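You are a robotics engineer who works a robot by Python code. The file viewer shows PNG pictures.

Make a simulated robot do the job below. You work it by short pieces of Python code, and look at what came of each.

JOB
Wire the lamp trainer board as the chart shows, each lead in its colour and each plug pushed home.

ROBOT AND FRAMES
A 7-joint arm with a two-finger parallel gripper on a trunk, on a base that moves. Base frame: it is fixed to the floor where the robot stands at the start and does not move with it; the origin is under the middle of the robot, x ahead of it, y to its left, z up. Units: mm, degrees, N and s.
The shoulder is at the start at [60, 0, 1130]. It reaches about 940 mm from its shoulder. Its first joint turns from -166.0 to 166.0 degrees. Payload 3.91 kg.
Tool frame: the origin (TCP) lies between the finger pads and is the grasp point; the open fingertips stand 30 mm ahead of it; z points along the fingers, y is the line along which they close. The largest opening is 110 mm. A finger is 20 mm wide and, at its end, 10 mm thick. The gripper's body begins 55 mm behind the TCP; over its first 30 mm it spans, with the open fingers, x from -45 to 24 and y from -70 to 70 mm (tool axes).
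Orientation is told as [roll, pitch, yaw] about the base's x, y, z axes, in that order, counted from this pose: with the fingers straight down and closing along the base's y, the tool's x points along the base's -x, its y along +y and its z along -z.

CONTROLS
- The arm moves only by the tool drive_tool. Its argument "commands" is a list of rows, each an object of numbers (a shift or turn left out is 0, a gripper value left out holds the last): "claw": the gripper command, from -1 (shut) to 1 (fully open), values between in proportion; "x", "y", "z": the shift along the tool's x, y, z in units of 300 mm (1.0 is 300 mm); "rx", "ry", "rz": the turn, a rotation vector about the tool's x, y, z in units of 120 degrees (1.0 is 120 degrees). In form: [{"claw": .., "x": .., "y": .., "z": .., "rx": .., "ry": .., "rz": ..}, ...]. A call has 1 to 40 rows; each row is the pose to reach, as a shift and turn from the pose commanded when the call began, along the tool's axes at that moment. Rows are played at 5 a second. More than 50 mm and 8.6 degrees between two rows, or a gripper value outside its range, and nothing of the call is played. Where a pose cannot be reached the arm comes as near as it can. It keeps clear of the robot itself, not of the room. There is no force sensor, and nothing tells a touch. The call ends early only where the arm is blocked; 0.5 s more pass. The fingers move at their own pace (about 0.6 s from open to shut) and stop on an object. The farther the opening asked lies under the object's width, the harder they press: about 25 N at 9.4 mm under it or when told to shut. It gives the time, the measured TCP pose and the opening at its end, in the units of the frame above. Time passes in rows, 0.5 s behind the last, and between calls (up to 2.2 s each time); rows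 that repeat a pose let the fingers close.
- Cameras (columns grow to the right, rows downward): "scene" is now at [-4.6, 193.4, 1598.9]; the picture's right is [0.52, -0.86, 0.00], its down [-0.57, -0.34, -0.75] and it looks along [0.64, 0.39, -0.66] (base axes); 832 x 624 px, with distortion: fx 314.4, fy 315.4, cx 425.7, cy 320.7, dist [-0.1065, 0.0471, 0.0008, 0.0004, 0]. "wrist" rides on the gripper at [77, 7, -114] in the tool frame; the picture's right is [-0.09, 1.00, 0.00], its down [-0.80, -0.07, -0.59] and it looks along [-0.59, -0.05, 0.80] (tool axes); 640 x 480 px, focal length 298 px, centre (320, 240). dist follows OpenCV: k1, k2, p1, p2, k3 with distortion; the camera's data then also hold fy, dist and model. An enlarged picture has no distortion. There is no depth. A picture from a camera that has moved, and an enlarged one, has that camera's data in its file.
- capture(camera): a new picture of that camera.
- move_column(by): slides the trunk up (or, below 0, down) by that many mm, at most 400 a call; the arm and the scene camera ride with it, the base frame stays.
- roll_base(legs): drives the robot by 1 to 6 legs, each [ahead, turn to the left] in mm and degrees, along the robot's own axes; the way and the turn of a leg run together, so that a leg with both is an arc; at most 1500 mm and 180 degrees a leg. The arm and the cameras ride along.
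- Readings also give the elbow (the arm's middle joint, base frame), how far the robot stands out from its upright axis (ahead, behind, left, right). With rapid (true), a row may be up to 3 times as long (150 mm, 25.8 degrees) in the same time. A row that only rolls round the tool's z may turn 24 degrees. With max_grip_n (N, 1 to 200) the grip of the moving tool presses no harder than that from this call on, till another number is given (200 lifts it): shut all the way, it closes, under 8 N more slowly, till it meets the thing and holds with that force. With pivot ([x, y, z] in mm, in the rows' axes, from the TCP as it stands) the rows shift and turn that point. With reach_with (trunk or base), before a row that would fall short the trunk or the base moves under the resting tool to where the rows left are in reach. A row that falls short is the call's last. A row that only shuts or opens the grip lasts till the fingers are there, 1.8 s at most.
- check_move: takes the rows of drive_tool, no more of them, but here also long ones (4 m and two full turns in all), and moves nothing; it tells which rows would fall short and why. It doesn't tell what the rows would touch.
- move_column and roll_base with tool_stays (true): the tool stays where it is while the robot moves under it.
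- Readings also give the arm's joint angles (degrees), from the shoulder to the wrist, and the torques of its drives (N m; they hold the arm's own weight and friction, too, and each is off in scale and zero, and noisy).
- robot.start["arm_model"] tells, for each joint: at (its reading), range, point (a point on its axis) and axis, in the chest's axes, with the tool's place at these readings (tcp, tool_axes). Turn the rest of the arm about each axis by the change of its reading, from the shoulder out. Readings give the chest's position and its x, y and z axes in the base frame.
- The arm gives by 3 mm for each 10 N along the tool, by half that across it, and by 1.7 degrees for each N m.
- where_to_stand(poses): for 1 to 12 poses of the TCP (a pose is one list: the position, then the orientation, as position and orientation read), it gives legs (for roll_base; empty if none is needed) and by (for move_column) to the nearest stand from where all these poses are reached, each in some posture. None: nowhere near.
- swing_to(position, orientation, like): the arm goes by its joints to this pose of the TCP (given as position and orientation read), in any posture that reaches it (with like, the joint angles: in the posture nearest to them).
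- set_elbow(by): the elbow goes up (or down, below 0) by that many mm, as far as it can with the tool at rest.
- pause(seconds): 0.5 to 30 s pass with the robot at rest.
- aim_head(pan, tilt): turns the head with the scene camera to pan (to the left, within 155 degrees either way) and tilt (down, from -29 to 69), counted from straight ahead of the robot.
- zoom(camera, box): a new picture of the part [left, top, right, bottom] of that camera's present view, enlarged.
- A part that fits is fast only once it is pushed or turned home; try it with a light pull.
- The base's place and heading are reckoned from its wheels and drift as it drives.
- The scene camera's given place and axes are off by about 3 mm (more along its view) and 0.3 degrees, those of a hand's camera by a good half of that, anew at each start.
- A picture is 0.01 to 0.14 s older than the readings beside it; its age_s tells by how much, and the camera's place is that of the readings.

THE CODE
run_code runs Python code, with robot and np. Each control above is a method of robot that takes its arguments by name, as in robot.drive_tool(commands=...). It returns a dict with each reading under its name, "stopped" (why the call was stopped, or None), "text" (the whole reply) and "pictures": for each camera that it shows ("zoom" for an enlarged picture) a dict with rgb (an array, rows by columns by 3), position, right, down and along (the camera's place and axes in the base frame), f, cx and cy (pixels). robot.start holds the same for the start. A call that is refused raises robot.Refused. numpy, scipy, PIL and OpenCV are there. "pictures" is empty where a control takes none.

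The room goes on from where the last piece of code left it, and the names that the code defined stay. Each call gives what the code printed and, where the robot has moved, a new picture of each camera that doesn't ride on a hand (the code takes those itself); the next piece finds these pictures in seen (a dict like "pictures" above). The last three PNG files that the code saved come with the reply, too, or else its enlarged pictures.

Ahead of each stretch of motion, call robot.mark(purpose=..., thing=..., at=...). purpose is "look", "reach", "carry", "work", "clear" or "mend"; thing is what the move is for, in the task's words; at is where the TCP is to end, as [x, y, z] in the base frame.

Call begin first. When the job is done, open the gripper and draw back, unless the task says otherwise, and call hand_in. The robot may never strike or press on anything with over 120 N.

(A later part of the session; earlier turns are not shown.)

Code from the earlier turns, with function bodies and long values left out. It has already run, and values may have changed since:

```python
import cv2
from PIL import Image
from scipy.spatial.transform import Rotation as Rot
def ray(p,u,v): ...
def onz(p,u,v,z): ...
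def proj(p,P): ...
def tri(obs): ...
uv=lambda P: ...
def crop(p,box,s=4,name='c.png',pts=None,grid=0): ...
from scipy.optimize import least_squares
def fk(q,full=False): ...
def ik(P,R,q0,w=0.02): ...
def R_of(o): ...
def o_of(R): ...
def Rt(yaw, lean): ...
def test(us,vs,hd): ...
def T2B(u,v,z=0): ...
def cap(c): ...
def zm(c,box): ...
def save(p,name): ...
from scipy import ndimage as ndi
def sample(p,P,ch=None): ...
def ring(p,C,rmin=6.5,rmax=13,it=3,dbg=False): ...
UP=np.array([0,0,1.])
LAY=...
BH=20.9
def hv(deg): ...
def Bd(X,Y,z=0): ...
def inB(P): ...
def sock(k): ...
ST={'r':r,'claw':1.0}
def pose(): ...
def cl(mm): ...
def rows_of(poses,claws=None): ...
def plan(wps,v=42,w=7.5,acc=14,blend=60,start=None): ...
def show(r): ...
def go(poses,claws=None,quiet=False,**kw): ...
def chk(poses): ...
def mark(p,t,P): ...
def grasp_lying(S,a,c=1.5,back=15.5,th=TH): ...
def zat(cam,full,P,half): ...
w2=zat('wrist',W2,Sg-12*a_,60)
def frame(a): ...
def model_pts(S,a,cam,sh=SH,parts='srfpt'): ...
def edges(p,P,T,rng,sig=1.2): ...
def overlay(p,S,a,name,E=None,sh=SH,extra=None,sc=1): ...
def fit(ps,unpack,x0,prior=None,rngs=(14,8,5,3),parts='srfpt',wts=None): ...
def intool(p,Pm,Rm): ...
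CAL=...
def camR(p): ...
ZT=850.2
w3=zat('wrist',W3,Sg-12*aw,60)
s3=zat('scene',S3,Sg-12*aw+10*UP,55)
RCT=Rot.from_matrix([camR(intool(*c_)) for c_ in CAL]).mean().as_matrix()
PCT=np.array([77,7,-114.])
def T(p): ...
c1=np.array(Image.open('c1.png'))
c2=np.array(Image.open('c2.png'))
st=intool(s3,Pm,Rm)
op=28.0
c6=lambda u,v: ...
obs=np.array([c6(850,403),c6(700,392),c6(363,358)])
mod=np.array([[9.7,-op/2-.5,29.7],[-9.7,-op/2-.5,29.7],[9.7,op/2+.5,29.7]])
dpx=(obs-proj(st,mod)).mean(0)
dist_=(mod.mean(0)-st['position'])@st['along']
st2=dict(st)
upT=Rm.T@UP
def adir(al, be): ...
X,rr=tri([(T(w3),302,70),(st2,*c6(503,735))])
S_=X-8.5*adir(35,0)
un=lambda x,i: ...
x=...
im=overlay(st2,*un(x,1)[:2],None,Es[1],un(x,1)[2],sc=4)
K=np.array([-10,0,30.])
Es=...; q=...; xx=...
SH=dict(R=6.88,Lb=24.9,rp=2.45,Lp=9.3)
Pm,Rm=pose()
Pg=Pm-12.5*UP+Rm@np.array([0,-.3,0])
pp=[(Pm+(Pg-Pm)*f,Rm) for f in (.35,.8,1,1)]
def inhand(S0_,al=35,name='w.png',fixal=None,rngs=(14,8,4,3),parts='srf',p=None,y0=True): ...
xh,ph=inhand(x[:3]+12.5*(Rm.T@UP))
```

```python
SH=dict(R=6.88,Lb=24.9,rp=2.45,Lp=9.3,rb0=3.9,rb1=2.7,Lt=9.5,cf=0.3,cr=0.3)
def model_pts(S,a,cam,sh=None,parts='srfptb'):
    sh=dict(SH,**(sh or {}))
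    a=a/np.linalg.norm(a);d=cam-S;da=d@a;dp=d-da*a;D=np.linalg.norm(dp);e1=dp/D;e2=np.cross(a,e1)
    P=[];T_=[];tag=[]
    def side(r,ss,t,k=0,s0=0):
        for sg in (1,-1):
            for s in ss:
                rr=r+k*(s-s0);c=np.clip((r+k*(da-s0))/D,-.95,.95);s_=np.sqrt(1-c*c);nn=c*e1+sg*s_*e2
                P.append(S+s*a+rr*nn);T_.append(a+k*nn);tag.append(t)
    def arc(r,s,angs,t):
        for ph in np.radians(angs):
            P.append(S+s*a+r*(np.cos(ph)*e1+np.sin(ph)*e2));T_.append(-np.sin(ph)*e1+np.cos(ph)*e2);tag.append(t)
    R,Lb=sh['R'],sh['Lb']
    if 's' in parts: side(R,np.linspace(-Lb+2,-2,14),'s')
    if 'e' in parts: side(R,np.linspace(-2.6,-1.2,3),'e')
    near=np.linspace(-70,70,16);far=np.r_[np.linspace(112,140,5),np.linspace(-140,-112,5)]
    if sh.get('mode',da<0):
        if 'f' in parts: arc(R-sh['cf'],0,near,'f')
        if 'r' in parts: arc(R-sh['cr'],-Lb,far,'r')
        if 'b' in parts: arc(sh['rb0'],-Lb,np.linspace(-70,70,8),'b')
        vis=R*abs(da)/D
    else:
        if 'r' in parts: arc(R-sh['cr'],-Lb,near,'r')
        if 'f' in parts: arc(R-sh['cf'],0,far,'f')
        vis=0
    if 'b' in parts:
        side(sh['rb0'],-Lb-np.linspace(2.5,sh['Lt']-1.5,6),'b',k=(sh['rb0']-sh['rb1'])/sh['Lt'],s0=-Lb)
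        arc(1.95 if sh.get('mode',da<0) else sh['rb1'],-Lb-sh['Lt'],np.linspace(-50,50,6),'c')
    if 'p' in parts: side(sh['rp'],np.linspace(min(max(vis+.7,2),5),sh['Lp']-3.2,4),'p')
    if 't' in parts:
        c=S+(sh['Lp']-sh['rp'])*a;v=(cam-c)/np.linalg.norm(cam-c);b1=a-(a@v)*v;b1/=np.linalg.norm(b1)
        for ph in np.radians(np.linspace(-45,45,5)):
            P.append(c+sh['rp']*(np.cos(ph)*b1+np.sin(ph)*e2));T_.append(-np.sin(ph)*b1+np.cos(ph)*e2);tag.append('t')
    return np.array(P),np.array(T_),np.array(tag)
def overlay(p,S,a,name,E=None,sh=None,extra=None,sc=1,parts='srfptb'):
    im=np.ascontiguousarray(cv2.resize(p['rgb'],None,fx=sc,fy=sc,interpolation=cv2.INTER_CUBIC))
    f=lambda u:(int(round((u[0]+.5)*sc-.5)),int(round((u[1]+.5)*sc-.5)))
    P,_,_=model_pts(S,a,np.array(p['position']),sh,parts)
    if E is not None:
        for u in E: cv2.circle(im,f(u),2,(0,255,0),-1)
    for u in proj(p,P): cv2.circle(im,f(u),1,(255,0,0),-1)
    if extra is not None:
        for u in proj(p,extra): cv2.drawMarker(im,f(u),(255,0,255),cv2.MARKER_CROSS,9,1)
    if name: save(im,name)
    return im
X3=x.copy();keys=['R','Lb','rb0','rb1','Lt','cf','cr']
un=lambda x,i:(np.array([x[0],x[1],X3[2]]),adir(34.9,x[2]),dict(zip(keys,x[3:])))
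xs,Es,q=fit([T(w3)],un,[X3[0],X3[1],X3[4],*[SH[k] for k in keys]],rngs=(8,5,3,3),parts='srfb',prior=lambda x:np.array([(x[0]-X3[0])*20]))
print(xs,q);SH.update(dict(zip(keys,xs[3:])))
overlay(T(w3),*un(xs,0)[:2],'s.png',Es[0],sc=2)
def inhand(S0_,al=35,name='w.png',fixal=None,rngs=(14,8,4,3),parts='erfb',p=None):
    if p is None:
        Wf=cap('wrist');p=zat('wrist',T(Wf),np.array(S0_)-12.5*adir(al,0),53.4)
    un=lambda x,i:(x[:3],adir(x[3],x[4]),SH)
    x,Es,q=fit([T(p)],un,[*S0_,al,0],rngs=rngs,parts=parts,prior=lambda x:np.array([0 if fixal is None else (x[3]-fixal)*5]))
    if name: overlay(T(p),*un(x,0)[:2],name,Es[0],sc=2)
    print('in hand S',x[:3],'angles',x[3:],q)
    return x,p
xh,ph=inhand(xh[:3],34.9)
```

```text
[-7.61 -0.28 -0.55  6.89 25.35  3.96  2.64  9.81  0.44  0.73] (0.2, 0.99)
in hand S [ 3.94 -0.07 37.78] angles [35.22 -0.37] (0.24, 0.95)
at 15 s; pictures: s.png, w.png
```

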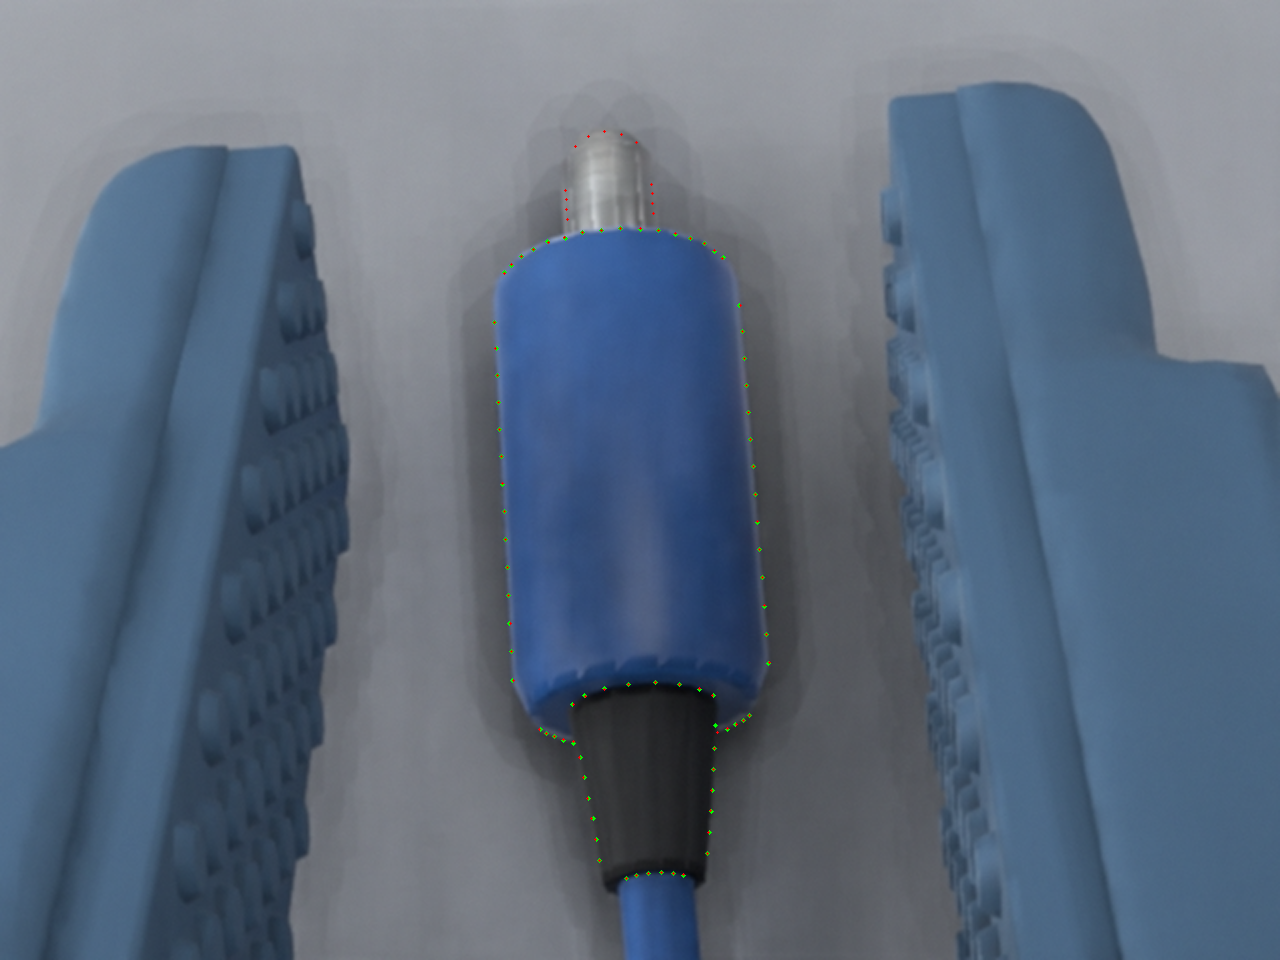

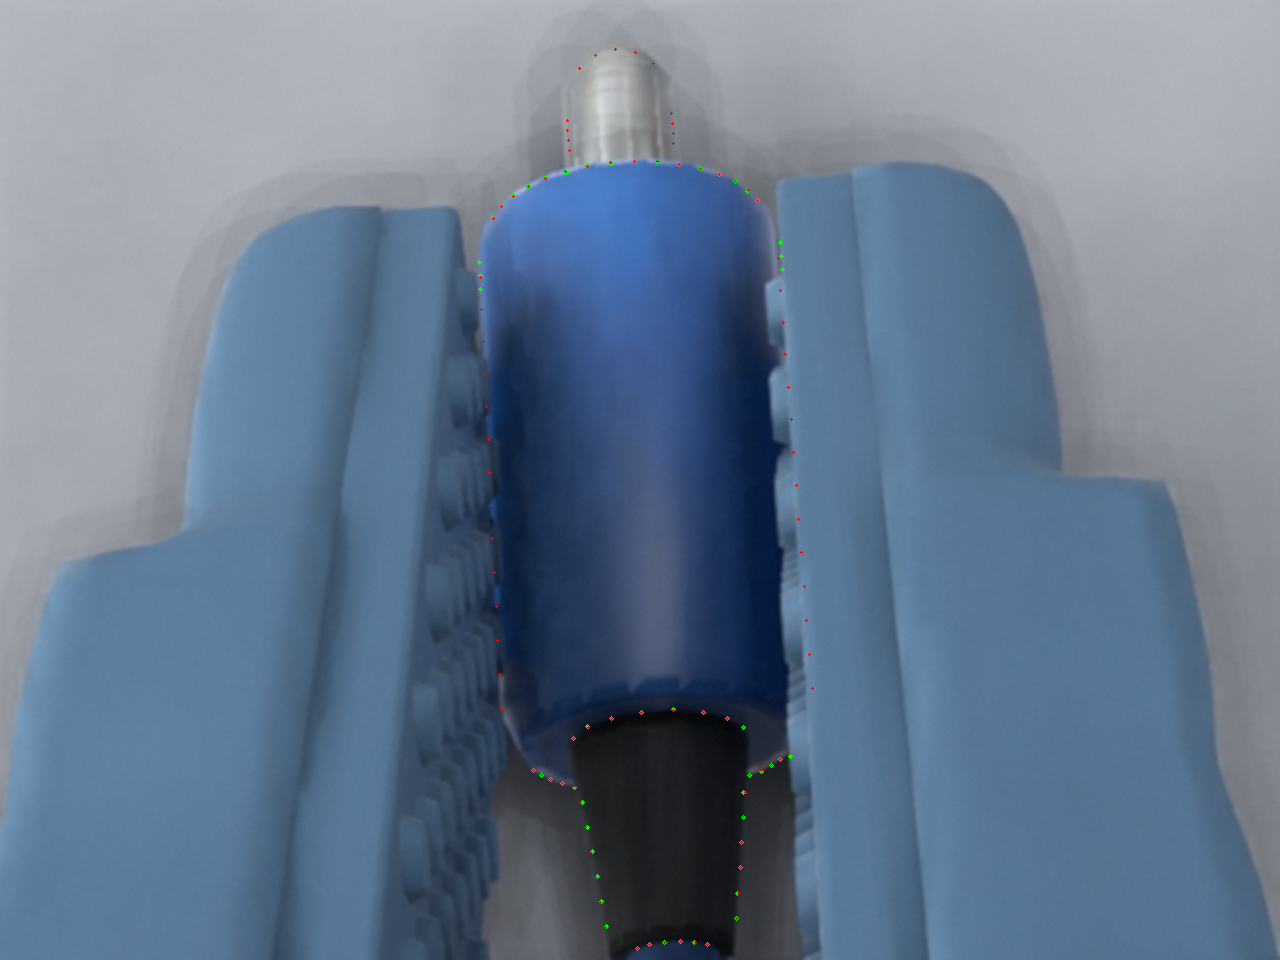

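```python
Pm,Rm=pose()
P1=Pm+[0,0,60];P2=Bd(-760,-50,0);P2[2]=ZT+330;P3=Bd(-690,-120,0);P3[2]=ZT+400
pp=plan([(P1,Rt(21,-50)),(P2,Rt(21,22)),(P3,Rt(28,35))],v=36,acc=10)
print(len(pp));chk(pp)
mark('carry','blue lead, first plug to fuse 1',sock('1')+[0,0,30])
go(pp)
S4=cap('scene');Pm,Rm=pose()
s4=zat('scene',S4,Pm-[0,0,170],150);save(s4,'s.png')
W4=cap('wrist');save(W4,'w2.png');CAL.append((W4,Pm,Rm))
xh,ph=inhand(xh[:3],xh[3])
```

```text
19
every row is in reach
t 19.4 P [432.7, 144.4, 1250.2] B [-688.47 -119.78  352.7 ] o [0.3, -35.0, 28.2] open 12.6 q [93.7, 0.4, -25.5, 110.8, 38.1, 63.8, -89.7] tq [0.53, -8.4, -0.7, -5.76, 0.51, 0.07, -0.06] stopped None
   err [-0.34  1.51  0.  ]
in hand S [ 4.07 -0.01 37.76] angles [35.82 -0.11] (0.47, 0.98)
at 22 s; pictures: scene, s.png, w2.png, w.png
```

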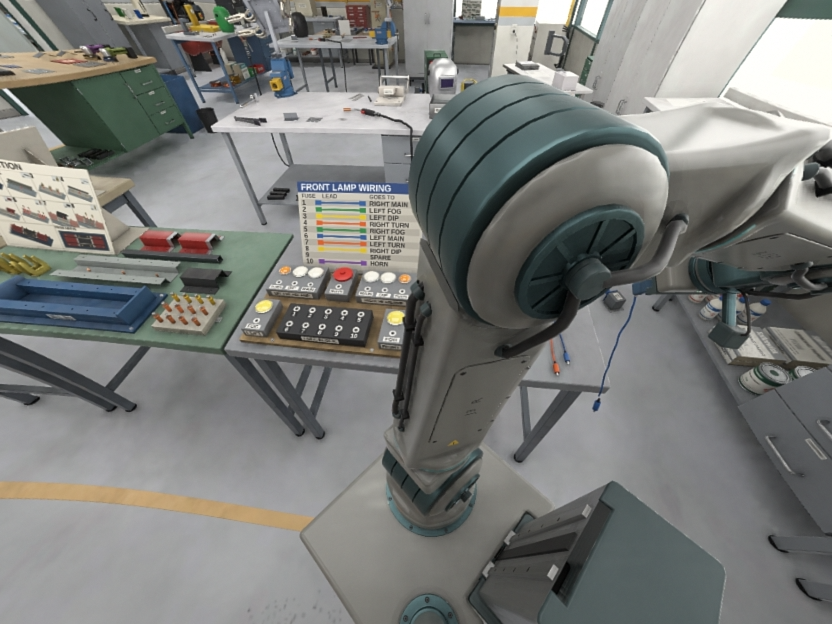

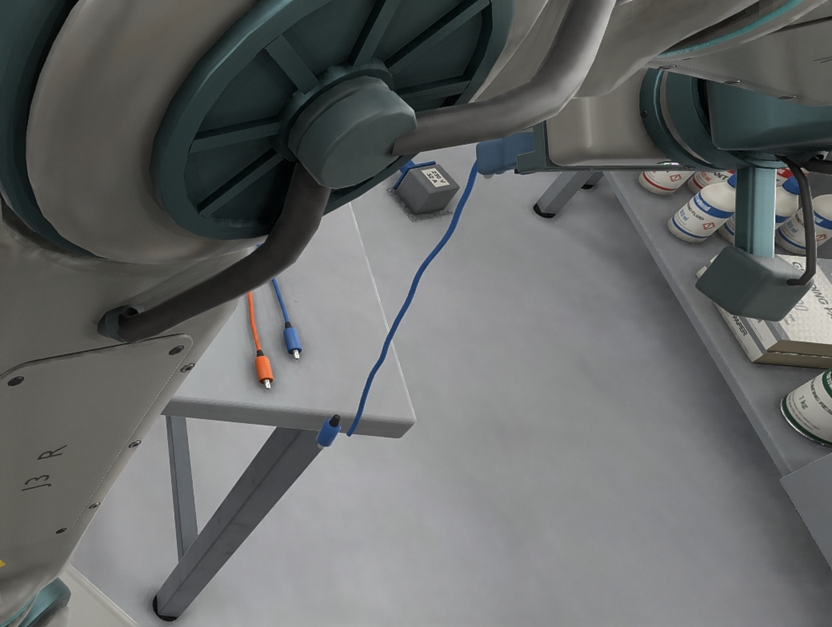

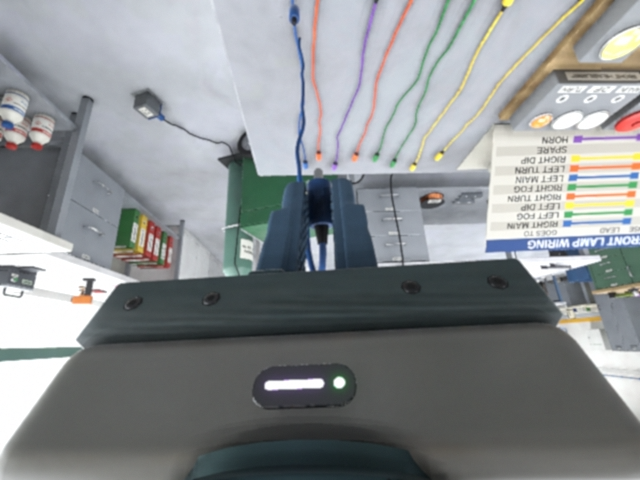

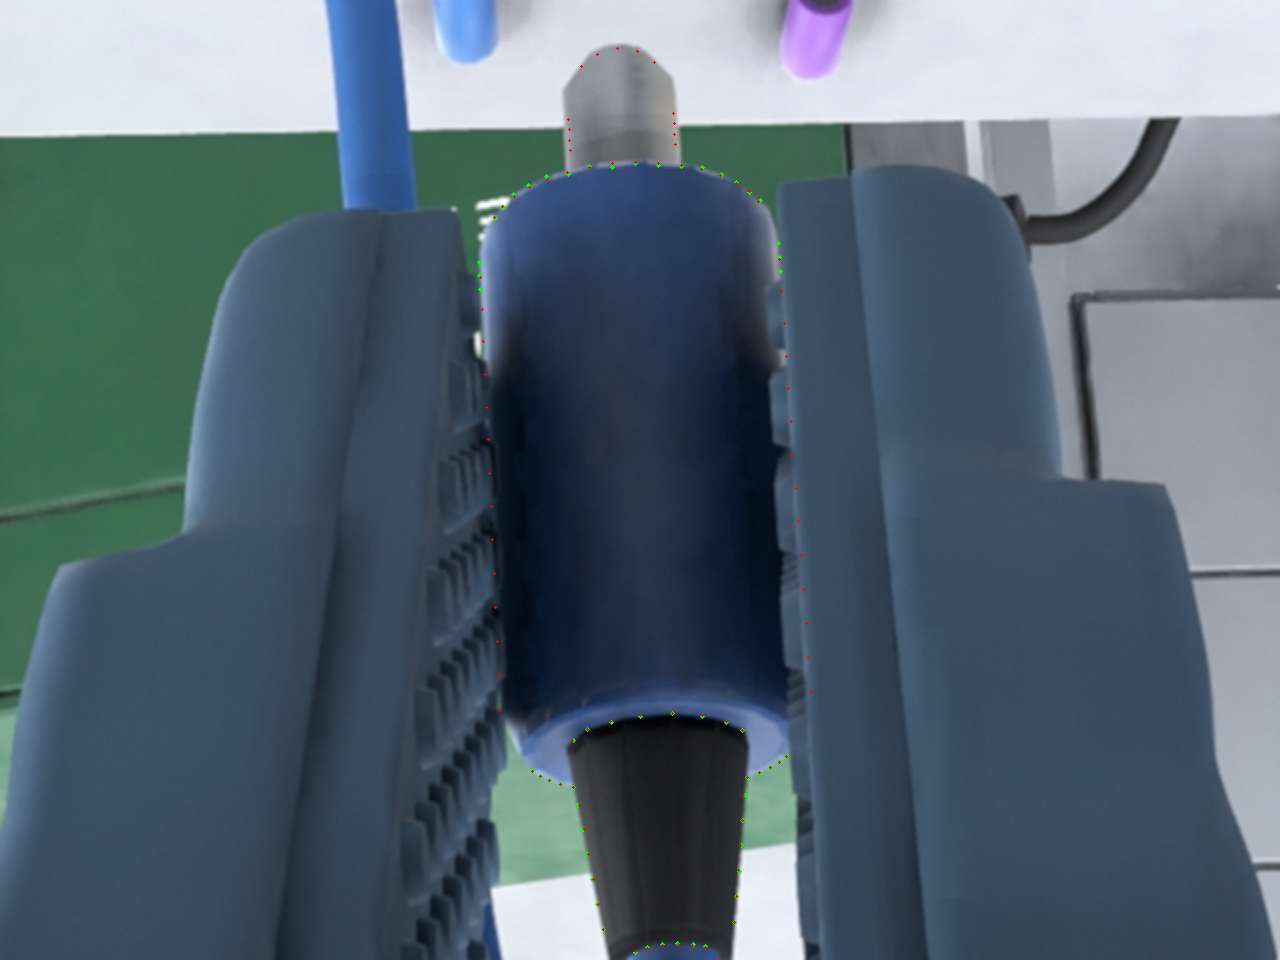

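```python
S5=cap('scene');W5=cap('wrist')
s5=zm('scene',[550,280,690,430]);save(s5,'s.png')
w5=zm('wrist',[140,0,500,290]);save(w5,'w.png')
print(tri([(S4,597,405),(W4,294,14)]),inB(tri([(S4,597,405),(W4,294,14)])[0]))
```

```text
(array([ 383.09,  132.85, 1065.81]), [np.float64(67.3490236671877), np.float64(67.34902366718767)]) [-681.56 -170.25  168.31]
at 25 s; pictures: s.png, w.png
```

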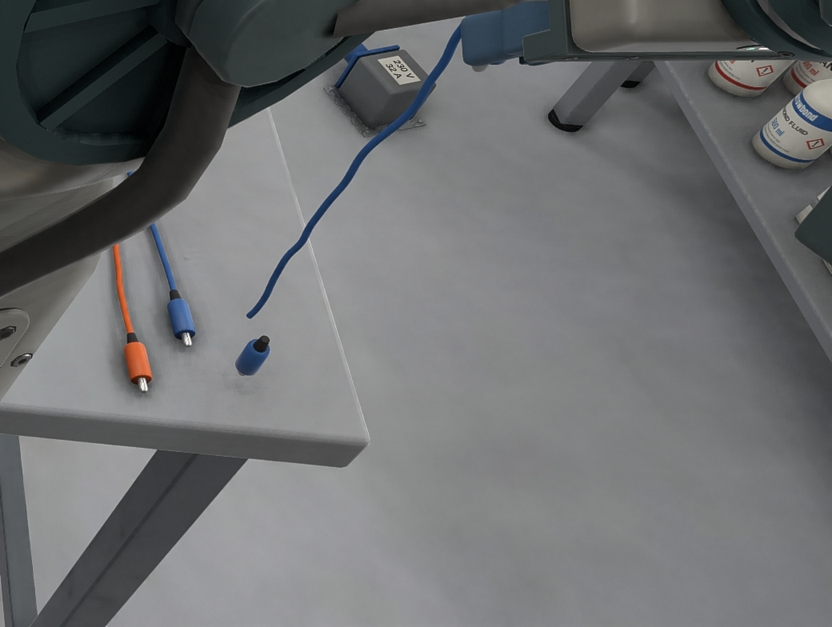

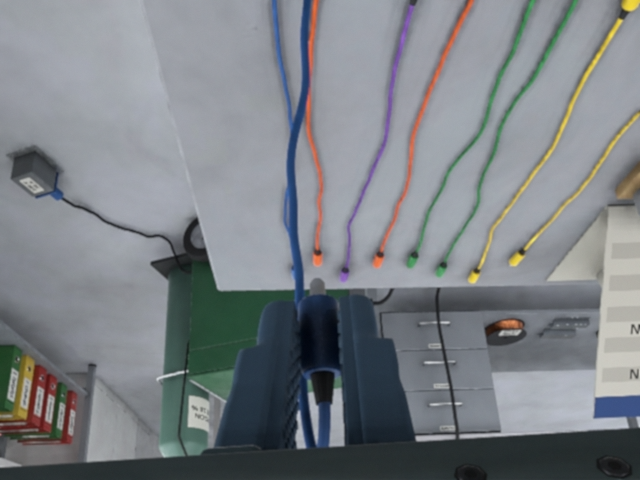

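```python
def blob(p,col,box=None):
    hsv=cv2.cvtColor(p['rgb'],cv2.COLOR_RGB2HSV).astype(int);h,s,v=hsv[...,0],hsv[...,1],hsv[...,2]
    m={'blue':(h>102)&(h<116)&(s>125)&(v>40),'green':(h>55)&(h<80)&(s>90)&(v>40),'yellow':(h>20)&(h<32)&(s>150)&(v>80),'orange':(h>3)&(h<14)&(s>140)&(v>80),'purple':(h>128)&(h<150)&(s>80)&(v>40)}[col]
    return m
ims=[]
for i in range(12):
    r_=robot.zoom(camera='scene',box=[540,320,660,440]);p=r_['pictures']['zoom']
    ims.append(cv2.resize(p['rgb'],None,fx=.4,fy=.4,interpolation=cv2.INTER_AREA));print(r_.get('time_s'),end=' ')
save(np.vstack([np.hstack(ims[i*4:i*4+4]) for i in range(3)]),'s.png')
```

```text
None None None None None None None None None None None None
at 31 s; pictures: s.png
```

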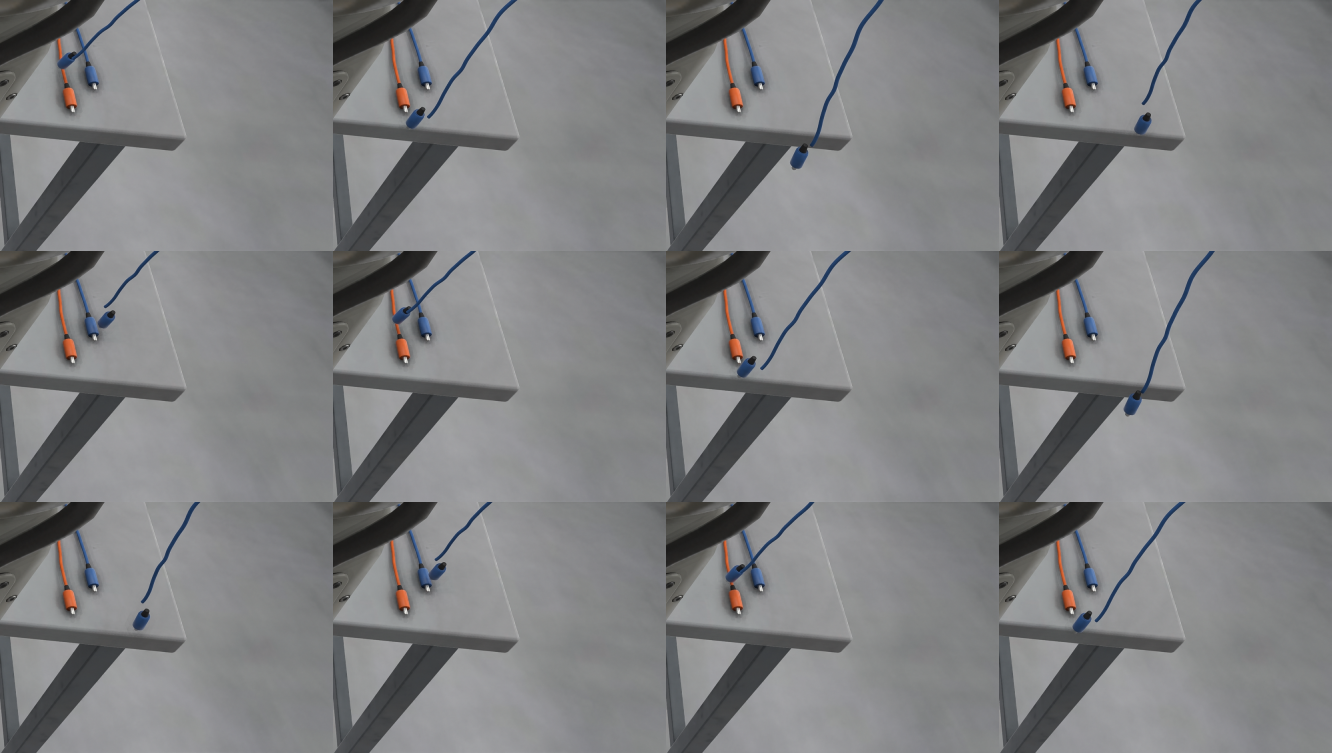

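```python
o_,d_=ray(S4,594,378);C_=Pm+35*hv(28)
t_=((C_-o_)[:2]@d_[:2])/(d_[:2]@d_[:2]);print('free plug',o_+t_*d_,Pm)
def tcp_for(tipP,R,xh):
    a=adir(xh[3],xh[4]);return tipP-R@(xh[:3]+SH['Lp']*a)
def Rins(yaw,xh):
    R=Rt(yaw,xh[3]);a=R@adir(xh[3],xh[4]);v=np.cross(a,-UP)
    return Rot.from_rotvec(v).as_matrix()@R
Ri=Rins(BH+75,xh)
Pa=tcp_for(sock('1')+[0,0,14],Ri,xh);print(inB(Pa))
wps=[(Bd(-360,-60,385),Rt(BH+35,35)),(Bd(-20,-190,370),Rt(BH+70,35)),(Bd(70,-190,110),Ri),(Pa+[0,0,30],Ri),(Pa,Ri)]
pp=plan(wps,v=40,acc=8,blend=[150,110,70,20]);print(len(pp));chk(pp)
```

```text
free plug [448.36 119.8  949.69] [ 432.7  144.4 1250.2]
[81.82 53.29 56.3 ]
37
every row is in reach
at 33 s; pictures: scene
```

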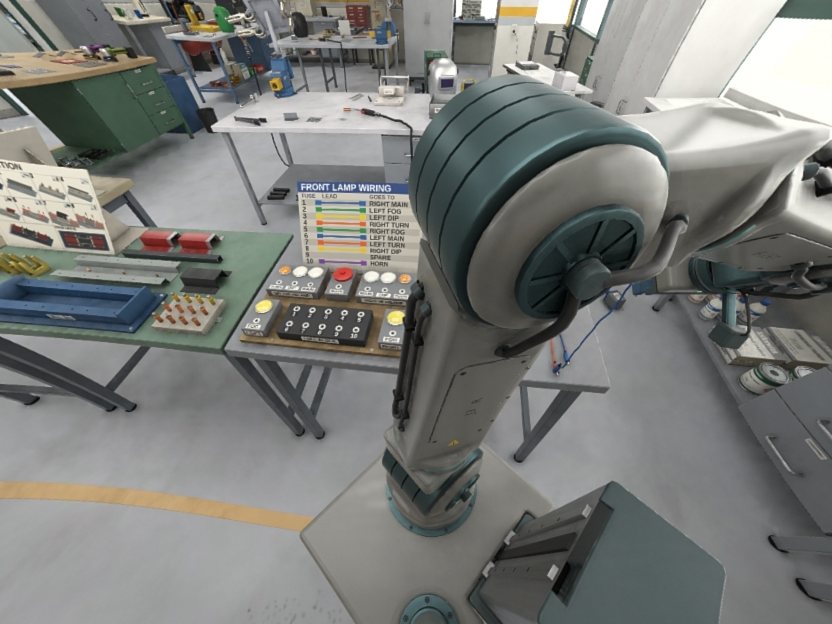

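```python
go(pp)
Pm,Rm=pose();W6=cap('wrist');CAL.append((W6,Pm,Rm));save(W6,'w2.png')
St=Rm.T@(sock('1')-Pm)
w6=zat('wrist',T(W6),(St+xh[:3])/2,64);save(w6,'w.png')
S6=cap('scene');s6=zat('scene',S6,Bd(80,-60,-80),90);save(s6,'s.png')
```

```text
t 43.8 P [322.0, 923.8, 952.6] B [79.14 54.84 55.1 ] o [-0.1, -35.9, 95.9] open 12.6 q [154.5, -63.0, 119.4, 101.0, 106.4, 61.6, -104.9] tq [-0.61, 17.32, -8.95, -2.23, 0.64, 0.08, -0.06] stopped None
   err [ 2.41 -1.95 -1.2 ]
at 45 s; pictures: scene, w2.png, w.png, s.png
```

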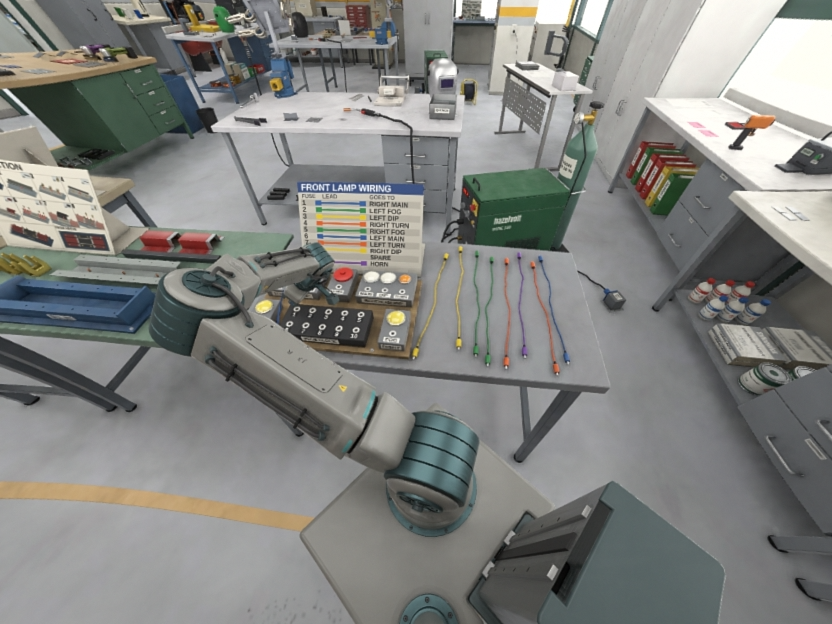

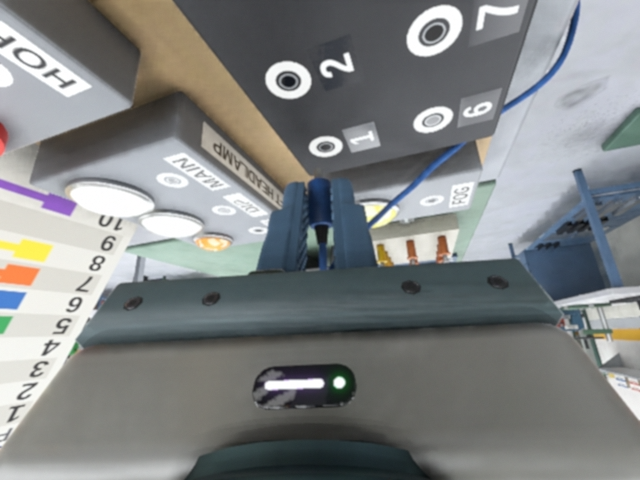

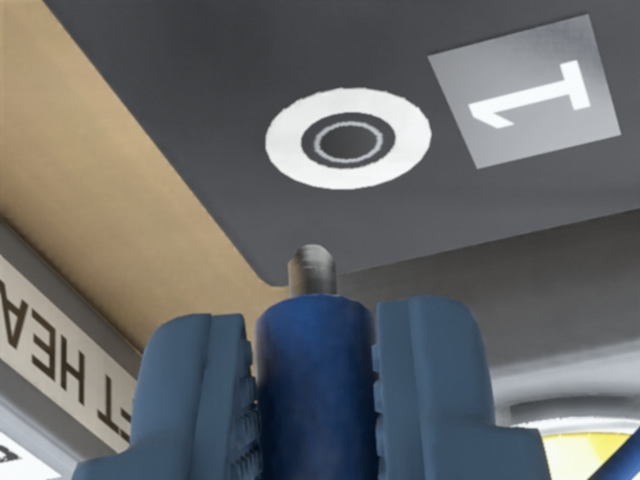

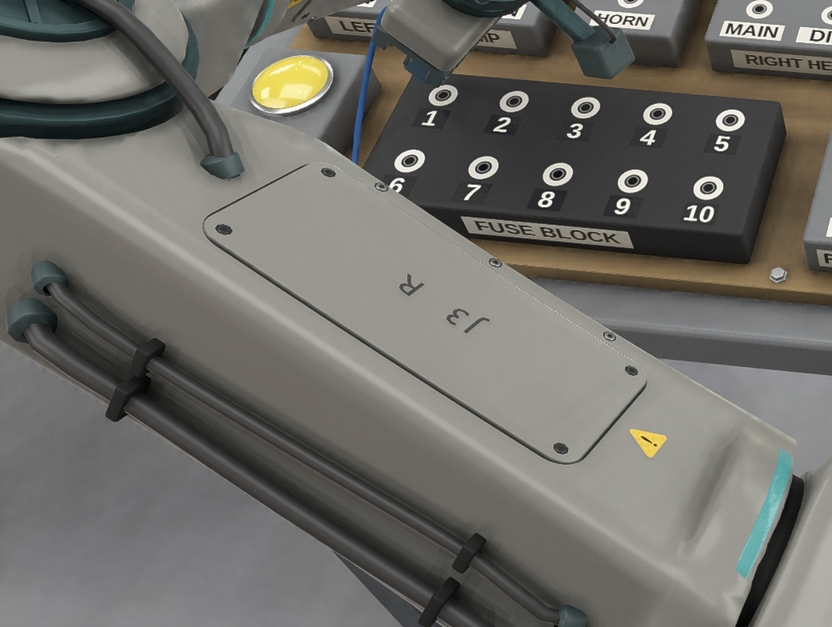

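```python
RR=9.6
def ring_edges(p,C,nrm,r0,rng,sign=-1):
    _,b1,b2=frame(nrm);th=np.radians(np.arange(0,360,4));rs=np.arange(r0-rng,r0+rng,0.02)
    D=np.cos(th)[:,None]*b1+np.sin(th)[:,None]*b2
    g=np.nan_to_num(sample(p,C+D[:,None,:]*rs[None,:,None]).min(-1))
    dg=sign*ndi.gaussian_filter1d(g,7,axis=1,order=1,mode='nearest');j=dg.argmax(1);s=dg.max(1)
    ok=(s>0.45*np.percentile(s,80))&(j>1)&(j<len(rs)-2)
    return proj(p,(C+D*rs[j][:,None])[ok])
def rays(p,U):
    d=np.array(p['along'])+((U[:,0]-p['cx'])/p['f'])[:,None]*p['right']+((U[:,1]-p['cy'])/p['f'])[:,None]*p['down'];return d
def ring_res(p,U,C,nrm,r0):
    d=rays(p,U);o=np.array(p['position']);X=o+d*(((C-o)@nrm)/(d@nrm))[:,None]
    return np.linalg.norm(X-C,axis=1)-r0
def ring_init(p,C,nrm,srch=9):
    _,b1,b2=frame(nrm);g_=np.arange(-srch-12,srch+12.01,.25);P=C+g_[:,None,None]*b1+g_[None,:,None]*b2
    im=np.nan_to_num(sample(p,P).min(-1)).astype(np.float32);k=np.arange(-12,12.01,.25);rr=np.hypot(k[:,None],k[None,:])
    t=((rr>4.8)&(rr<9.6)).astype(np.float32);m=cv2.matchTemplate(im,t,cv2.TM_CCOEFF_NORMED);i,j=np.unravel_index(m.argmax(),m.shape)
    return C+(i*.25-srch)*b1+(j*.25-srch)*b2
def ring3(p,C,nrm,r0=None,srch=9):
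    r0=r0 or RR;C=ring_init(p,np.array(C,float),nrm,srch)
    for rng in (1.8,1.0,.7):
        U=ring_edges(p,C,nrm,r0,rng);sol=least_squares(lambda c:ring_res(p,U,c,nrm,r0),C,loss='cauchy',f_scale=.08);C=sol.x
    return C,U,(len(U),round(float(np.median(np.abs(sol.fun))),3))
nT=Rm.T@UP;RS={}
for k in ('1','2','6','7'):
    Ck=Rm.T@(sock(k)-Pm);p=T(w6) if k=='1' else T(zat('wrist',T(W6),Ck,54))
    C,U,q=ring3(p,Ck,nT);RS[k]=(p,C,U);print(k,C,q,inB(Pm+Rm@C))
R0b=Rm.T@Rot.from_euler('z',BH,degrees=True).as_matrix()
def fb(x):
    Rb=Rot.from_rotvec(x[3:6]).as_matrix()@R0b
    return np.concatenate([ring_res(p,U,x[:3]+Rb@np.array([(LAY[k][1]-58.1)*x[7],LAY[k][0]-100,0]),Rb[:,2],x[6]) for k,(p,C,U) in RS.items()])
sol=least_squares(fb,[*RS['1'][1],0,0,0,9.6,1],loss='cauchy',f_scale=.08);print(sol.x[:3],np.degrees(sol.x[3:6]),sol.x[6],sol.x[7]*58.1,np.median(np.abs(sol.fun)))
xh,ph=inhand(xh[:3],xh[3])
tipT=xh[:3]+SH['Lp']*adir(*xh[3:5]);d=Rm@(sol.x[:3]-tipT);print('socket - tip',d,'tool',sol.x[:3]-tipT)
```

```text
1 [17.76  5.09 56.05] (90, 0.06) [98.29 54.81 -0.72]
2 [56.97 -8.26 28.56] (90, 0.037) [48.59 55.26 -1.43]
6 [29.9  61.4  47.08] (90, 0.04) [98.34 -3.49 -0.66]
7 [69.31 48.2  19.25] (90, 0.039) [48.33 -3.28 -1.2 ]
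[17.81  5.07 55.89] [-0.5  -0.3  -0.02] 9.531400801466713 58.230578733061655 0.025143427649021888
in hand S [ 3.82  0.02 38.3 ] angles [36.34  0.12] (0.38, 0.98)
socket - tip [ -4.89  -1.46 -13.16] tool [ 8.48  5.03 10.09]
at 47 s; pictures: w.png
```

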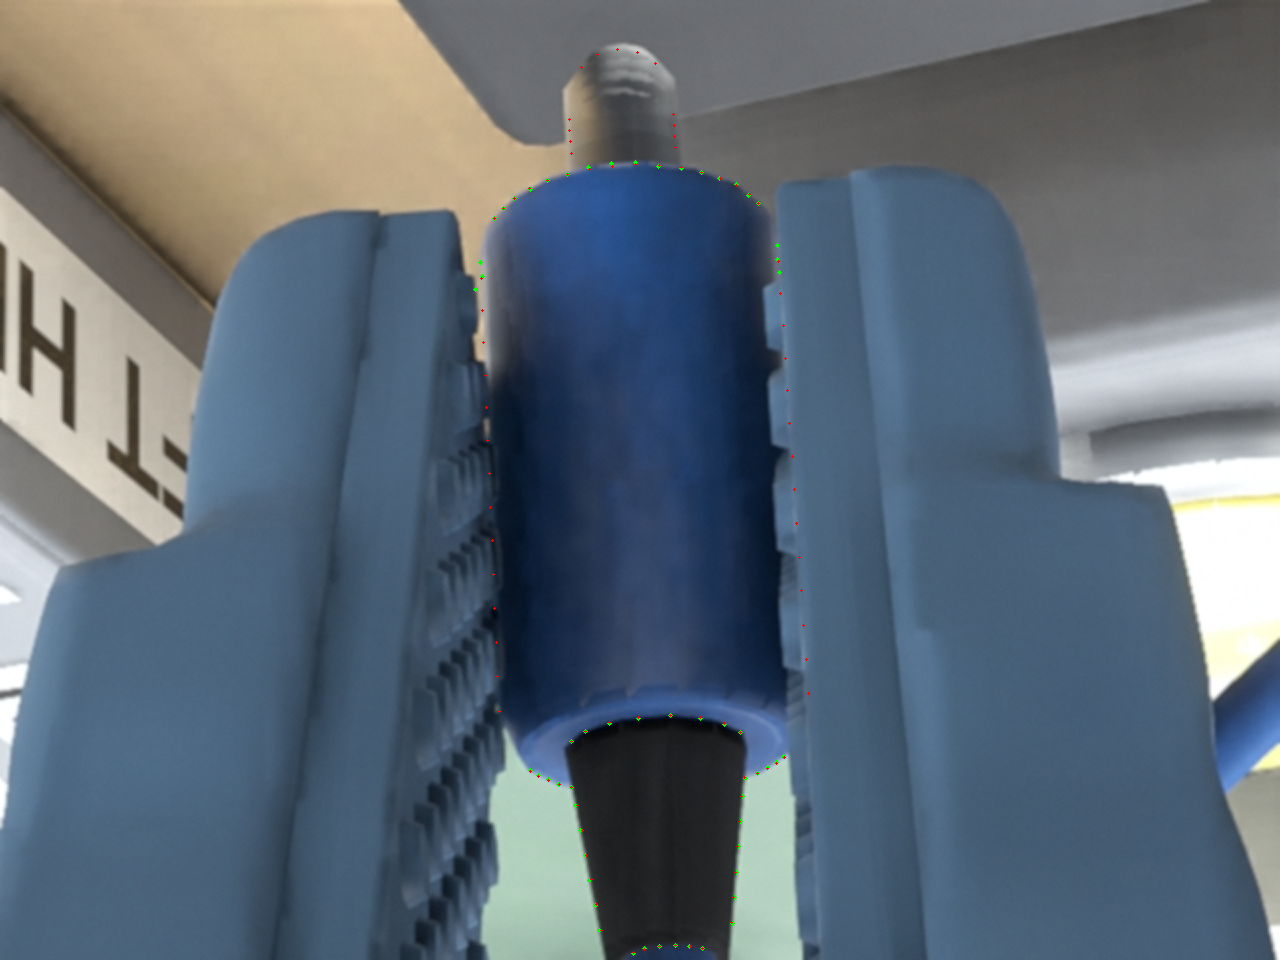

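```python
RR=9.55;SH['rp']=2.75;SH['Lp']=9.6
BO=Bd(-1.3,-2.5,-.8)
nT=(Rot.from_rotvec(sol.x[3:6]).as_matrix()@R0b)[:,2]
def rel(ds,claws=None,rots=None,**kw):
    Pm,Rm=pose()
    return go([(Pm+Rm@np.array(d,float),Rm if rots is None else Rm@Rot.from_rotvec(rots[i]).as_matrix()) for i,d in enumerate(ds)],claws,**kw)
tipT=xh[:3]+SH['Lp']*adir(*xh[3:5]);dT=sol.x[:3]+2.0*nT-tipT
rel([dT*.5,dT])
def measure(k,xh,Cg=None,name='w.png',plug=True,fixal=None):
    Pm,Rm=pose();Wf=cap('wrist');CAL.append((Wf,Pm,Rm));nT=RCT@camR(Wf).T@UP
    Cg=Rm.T@(sock(k)-Pm) if Cg is None else Cg
    p=zat('wrist',T(Wf),Cg*.75+.25*xh[:3],53.4)
    C,U,q=ring3(T(p),Cg,nT,srch=7)
    if plug: xh,ph=inhand(xh[:3],xh[3],name=None,rngs=(6,4,3),fixal=fixal)
    a=adir(*xh[3:5]);tip=xh[:3]+SH['Lp']*a;d=C-tip;h=-(d@nT);lat=d+h*nT;fw=np.cross([0,1,0],nT)
    print('ring',C,q,'board',inB(Pm+Rm@C)-[*LAY[k],0],'| tip height %.2f  off fwd %.2f side %.2f | tilt %.1f %.1f'%(h,lat@fw,lat[1],np.degrees(a@fw),np.degrees(a[1]+nT[1])))
    im=overlay(T(p),xh[:3],a,None,U,sc=2,extra=[C,tip-h*nT])
    if plug: im=np.hstack([im[:,320:960],overlay(T(ph),xh[:3],a,None,sc=2)[:,320:960]])
    save(im,name);ST['W']=Wf
    return C,nT,xh
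C,nT,xh=measure('1',xh,sol.x[:3]-dT)
```

```text
t 48.2 P [317.9, 923.6, 942.7] B [81.72 53.44 46.  ] o [-0.1, -35.8, 95.9] open 12.6 q [154.2, -63.8, 120.1, 101.6, 107.8, 61.2, -105.9] tq [-0.85, 16.82, -8.68, -2.44, 0.66, 0.17, -0.09] stopped None
   err [0.77 1.26 0.96]
in hand S [ 3.79 -0.03 38.32] angles [36.32  0.03] (0.41, 1.0)
ring [11.18  0.5  46.84] (82, 0.058) board [-0.46 -0.32  1.47] | tip height 1.63  off fwd -0.92 side 0.52 | tilt -0.6 -0.2
at 48 s; pictures: scene, w.png
```

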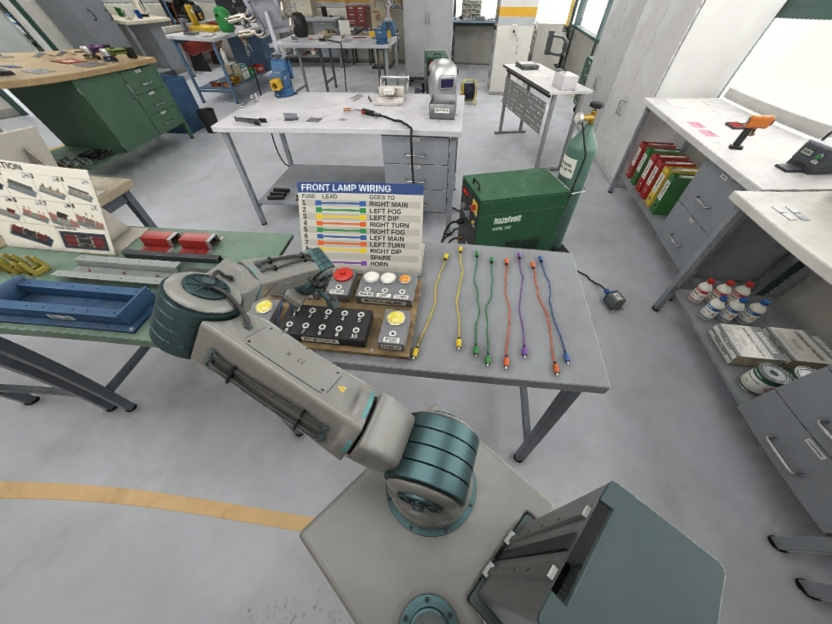

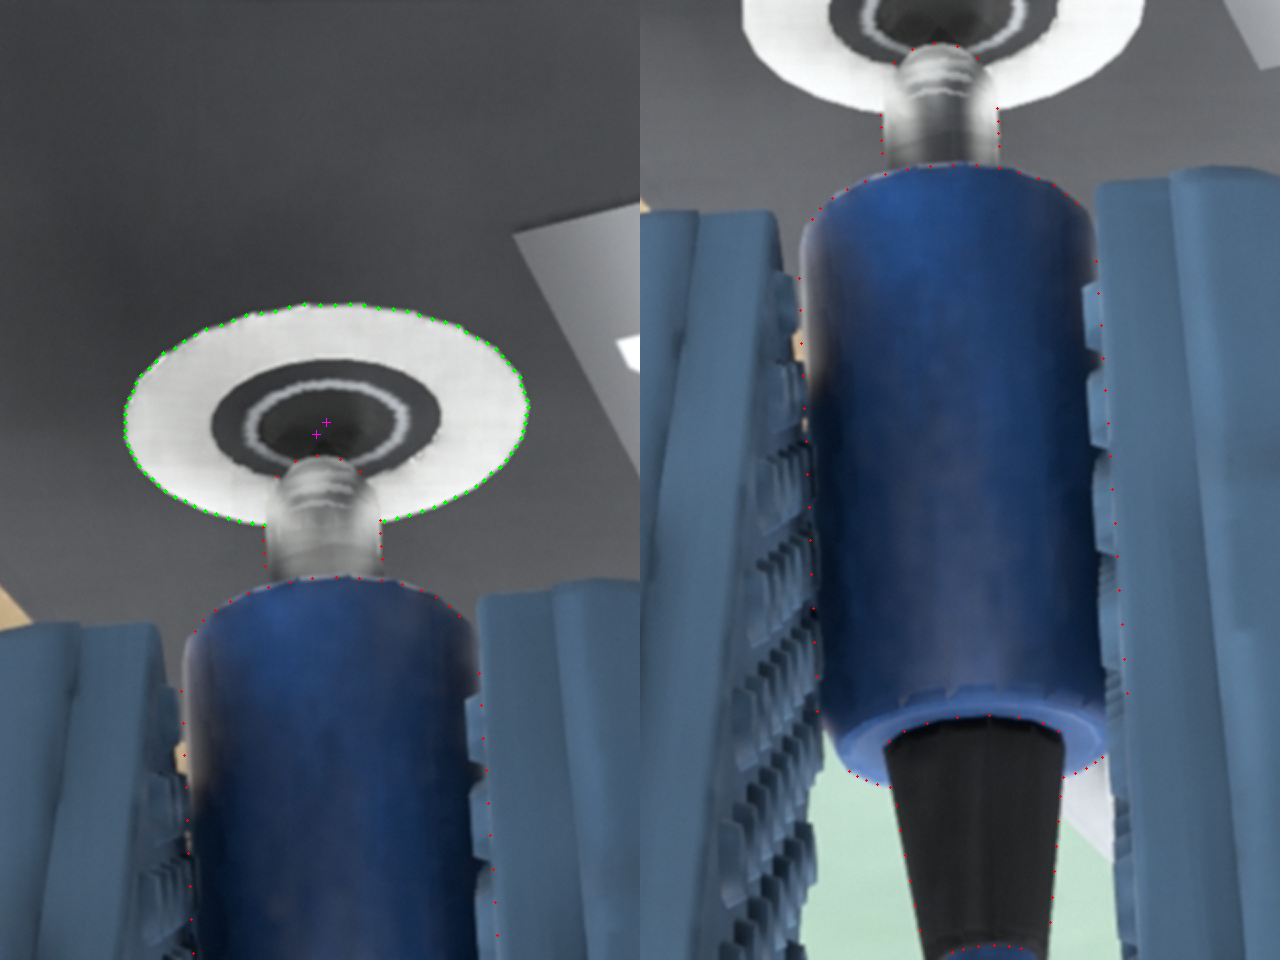

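```python
fw=np.cross([0,1,0],nT);lat=-0.7*fw+np.array([0,.45,0])
mark('work','push the blue plug home in fuse 1',pose()[0]-[0,0,12])
rel([lat-1.0*nT,lat-3.5*nT,lat-6*nT])
C,nT,xh=measure('1',xh,C-lat+6*nT)
```

```text
t 49.3 P [317.6, 921.5, 939.6] B [79.86 52.41 42.9 ] o [-0.2, -36.1, 95.8] open 12.6 q [154.3, -64.1, 120.3, 102.0, 108.7, 61.3, -106.7] tq [-0.61, 14.89, -7.44, -2.48, 0.32, -0.16, -0.04] stopped None
   err [ 0.09 -1.36  2.9 ]
in hand S [ 4.34  0.06 37.89] angles [38.72  0.39] (0.32, 0.98)
ring [ 7.    0.07 44.93] (71, 0.059) board [-0.06 -0.19  2.48] | tip height -2.32  off fwd 2.45 side -0.04 | tilt -2.9 0.2
at 49 s; pictures: scene, w.png
```

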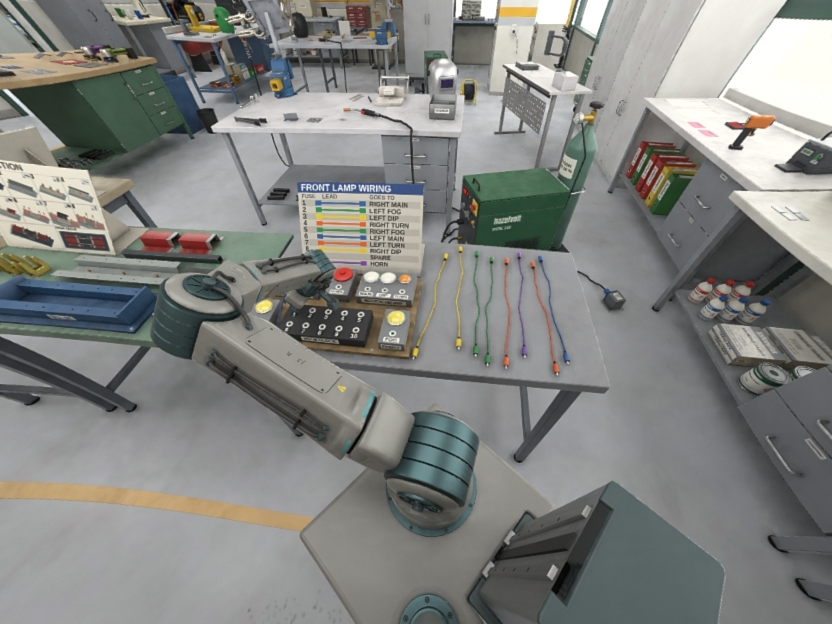

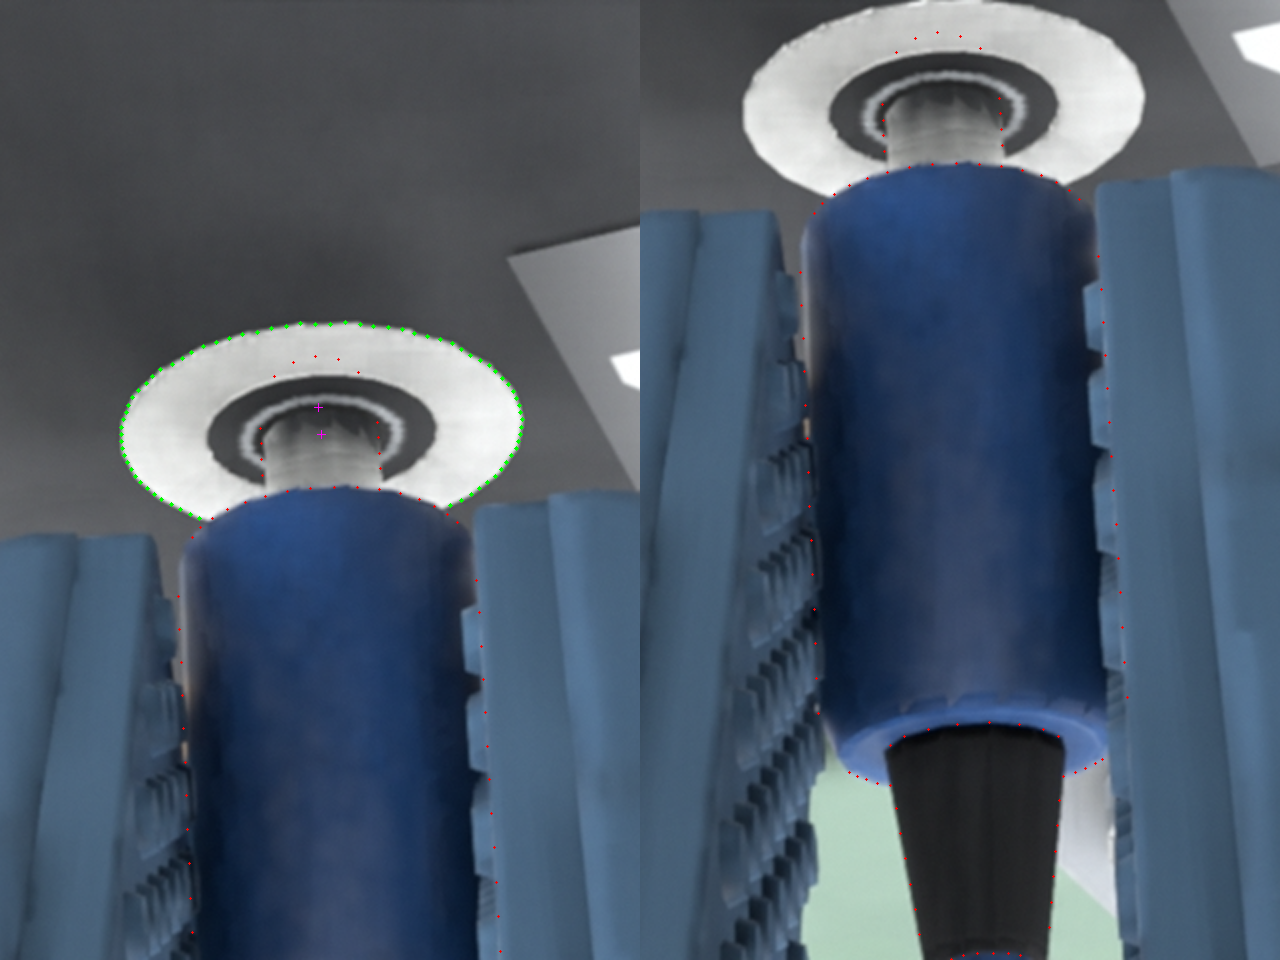

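```python
p=zat('wrist',T(ST['W']),C,27);im=p['rgb'].astype(float);im=255*(im/255)**.6
im=np.ascontiguousarray(cv2.resize(im.astype(np.uint8),None,fx=2,fy=2,interpolation=cv2.INTER_CUBIC))
_,b1,b2=frame(nT)
for ph_ in np.radians(np.arange(0,360,15)):
    u=proj(T(p),C+2.75*(np.cos(ph_)*b1+np.sin(ph_)*b2))[0];cv2.circle(im,(int(u[0]*2+.5),int(u[1]*2+.5)),2,(255,0,0),-1)
save(im,'w.png')
def force(r0,r1):
    q=np.array(r1['joint angles']);Rc=np.array(r1['chest axes']).T
    f=lambda q:(lambda pr:Rc@(pr[0]+pr[1]@np.array([5,0,42.])))(fk(q))
    J=np.stack([(f(q+np.eye(7)[i]*.01)-f(q))/np.radians(.01)/1000 for i in range(7)],1)
    dt=np.array(r1['joint torques'])-np.array(r0['joint torques'])
    F=np.linalg.lstsq(J.T,-dt,rcond=None)[0];return F,J.T@F+dt
print(force({'joint torques':[-0.85, 16.82, -8.68, -2.44, 0.66, 0.17, -0.09]},ST['r']))
```

```text
(array([-1.12, -2.28,  4.63]), array([ 0.17,  0.08,  0.14, -0.13, -0.24,  0.05,  0.06]))
at 49 s; pictures: w.png
```

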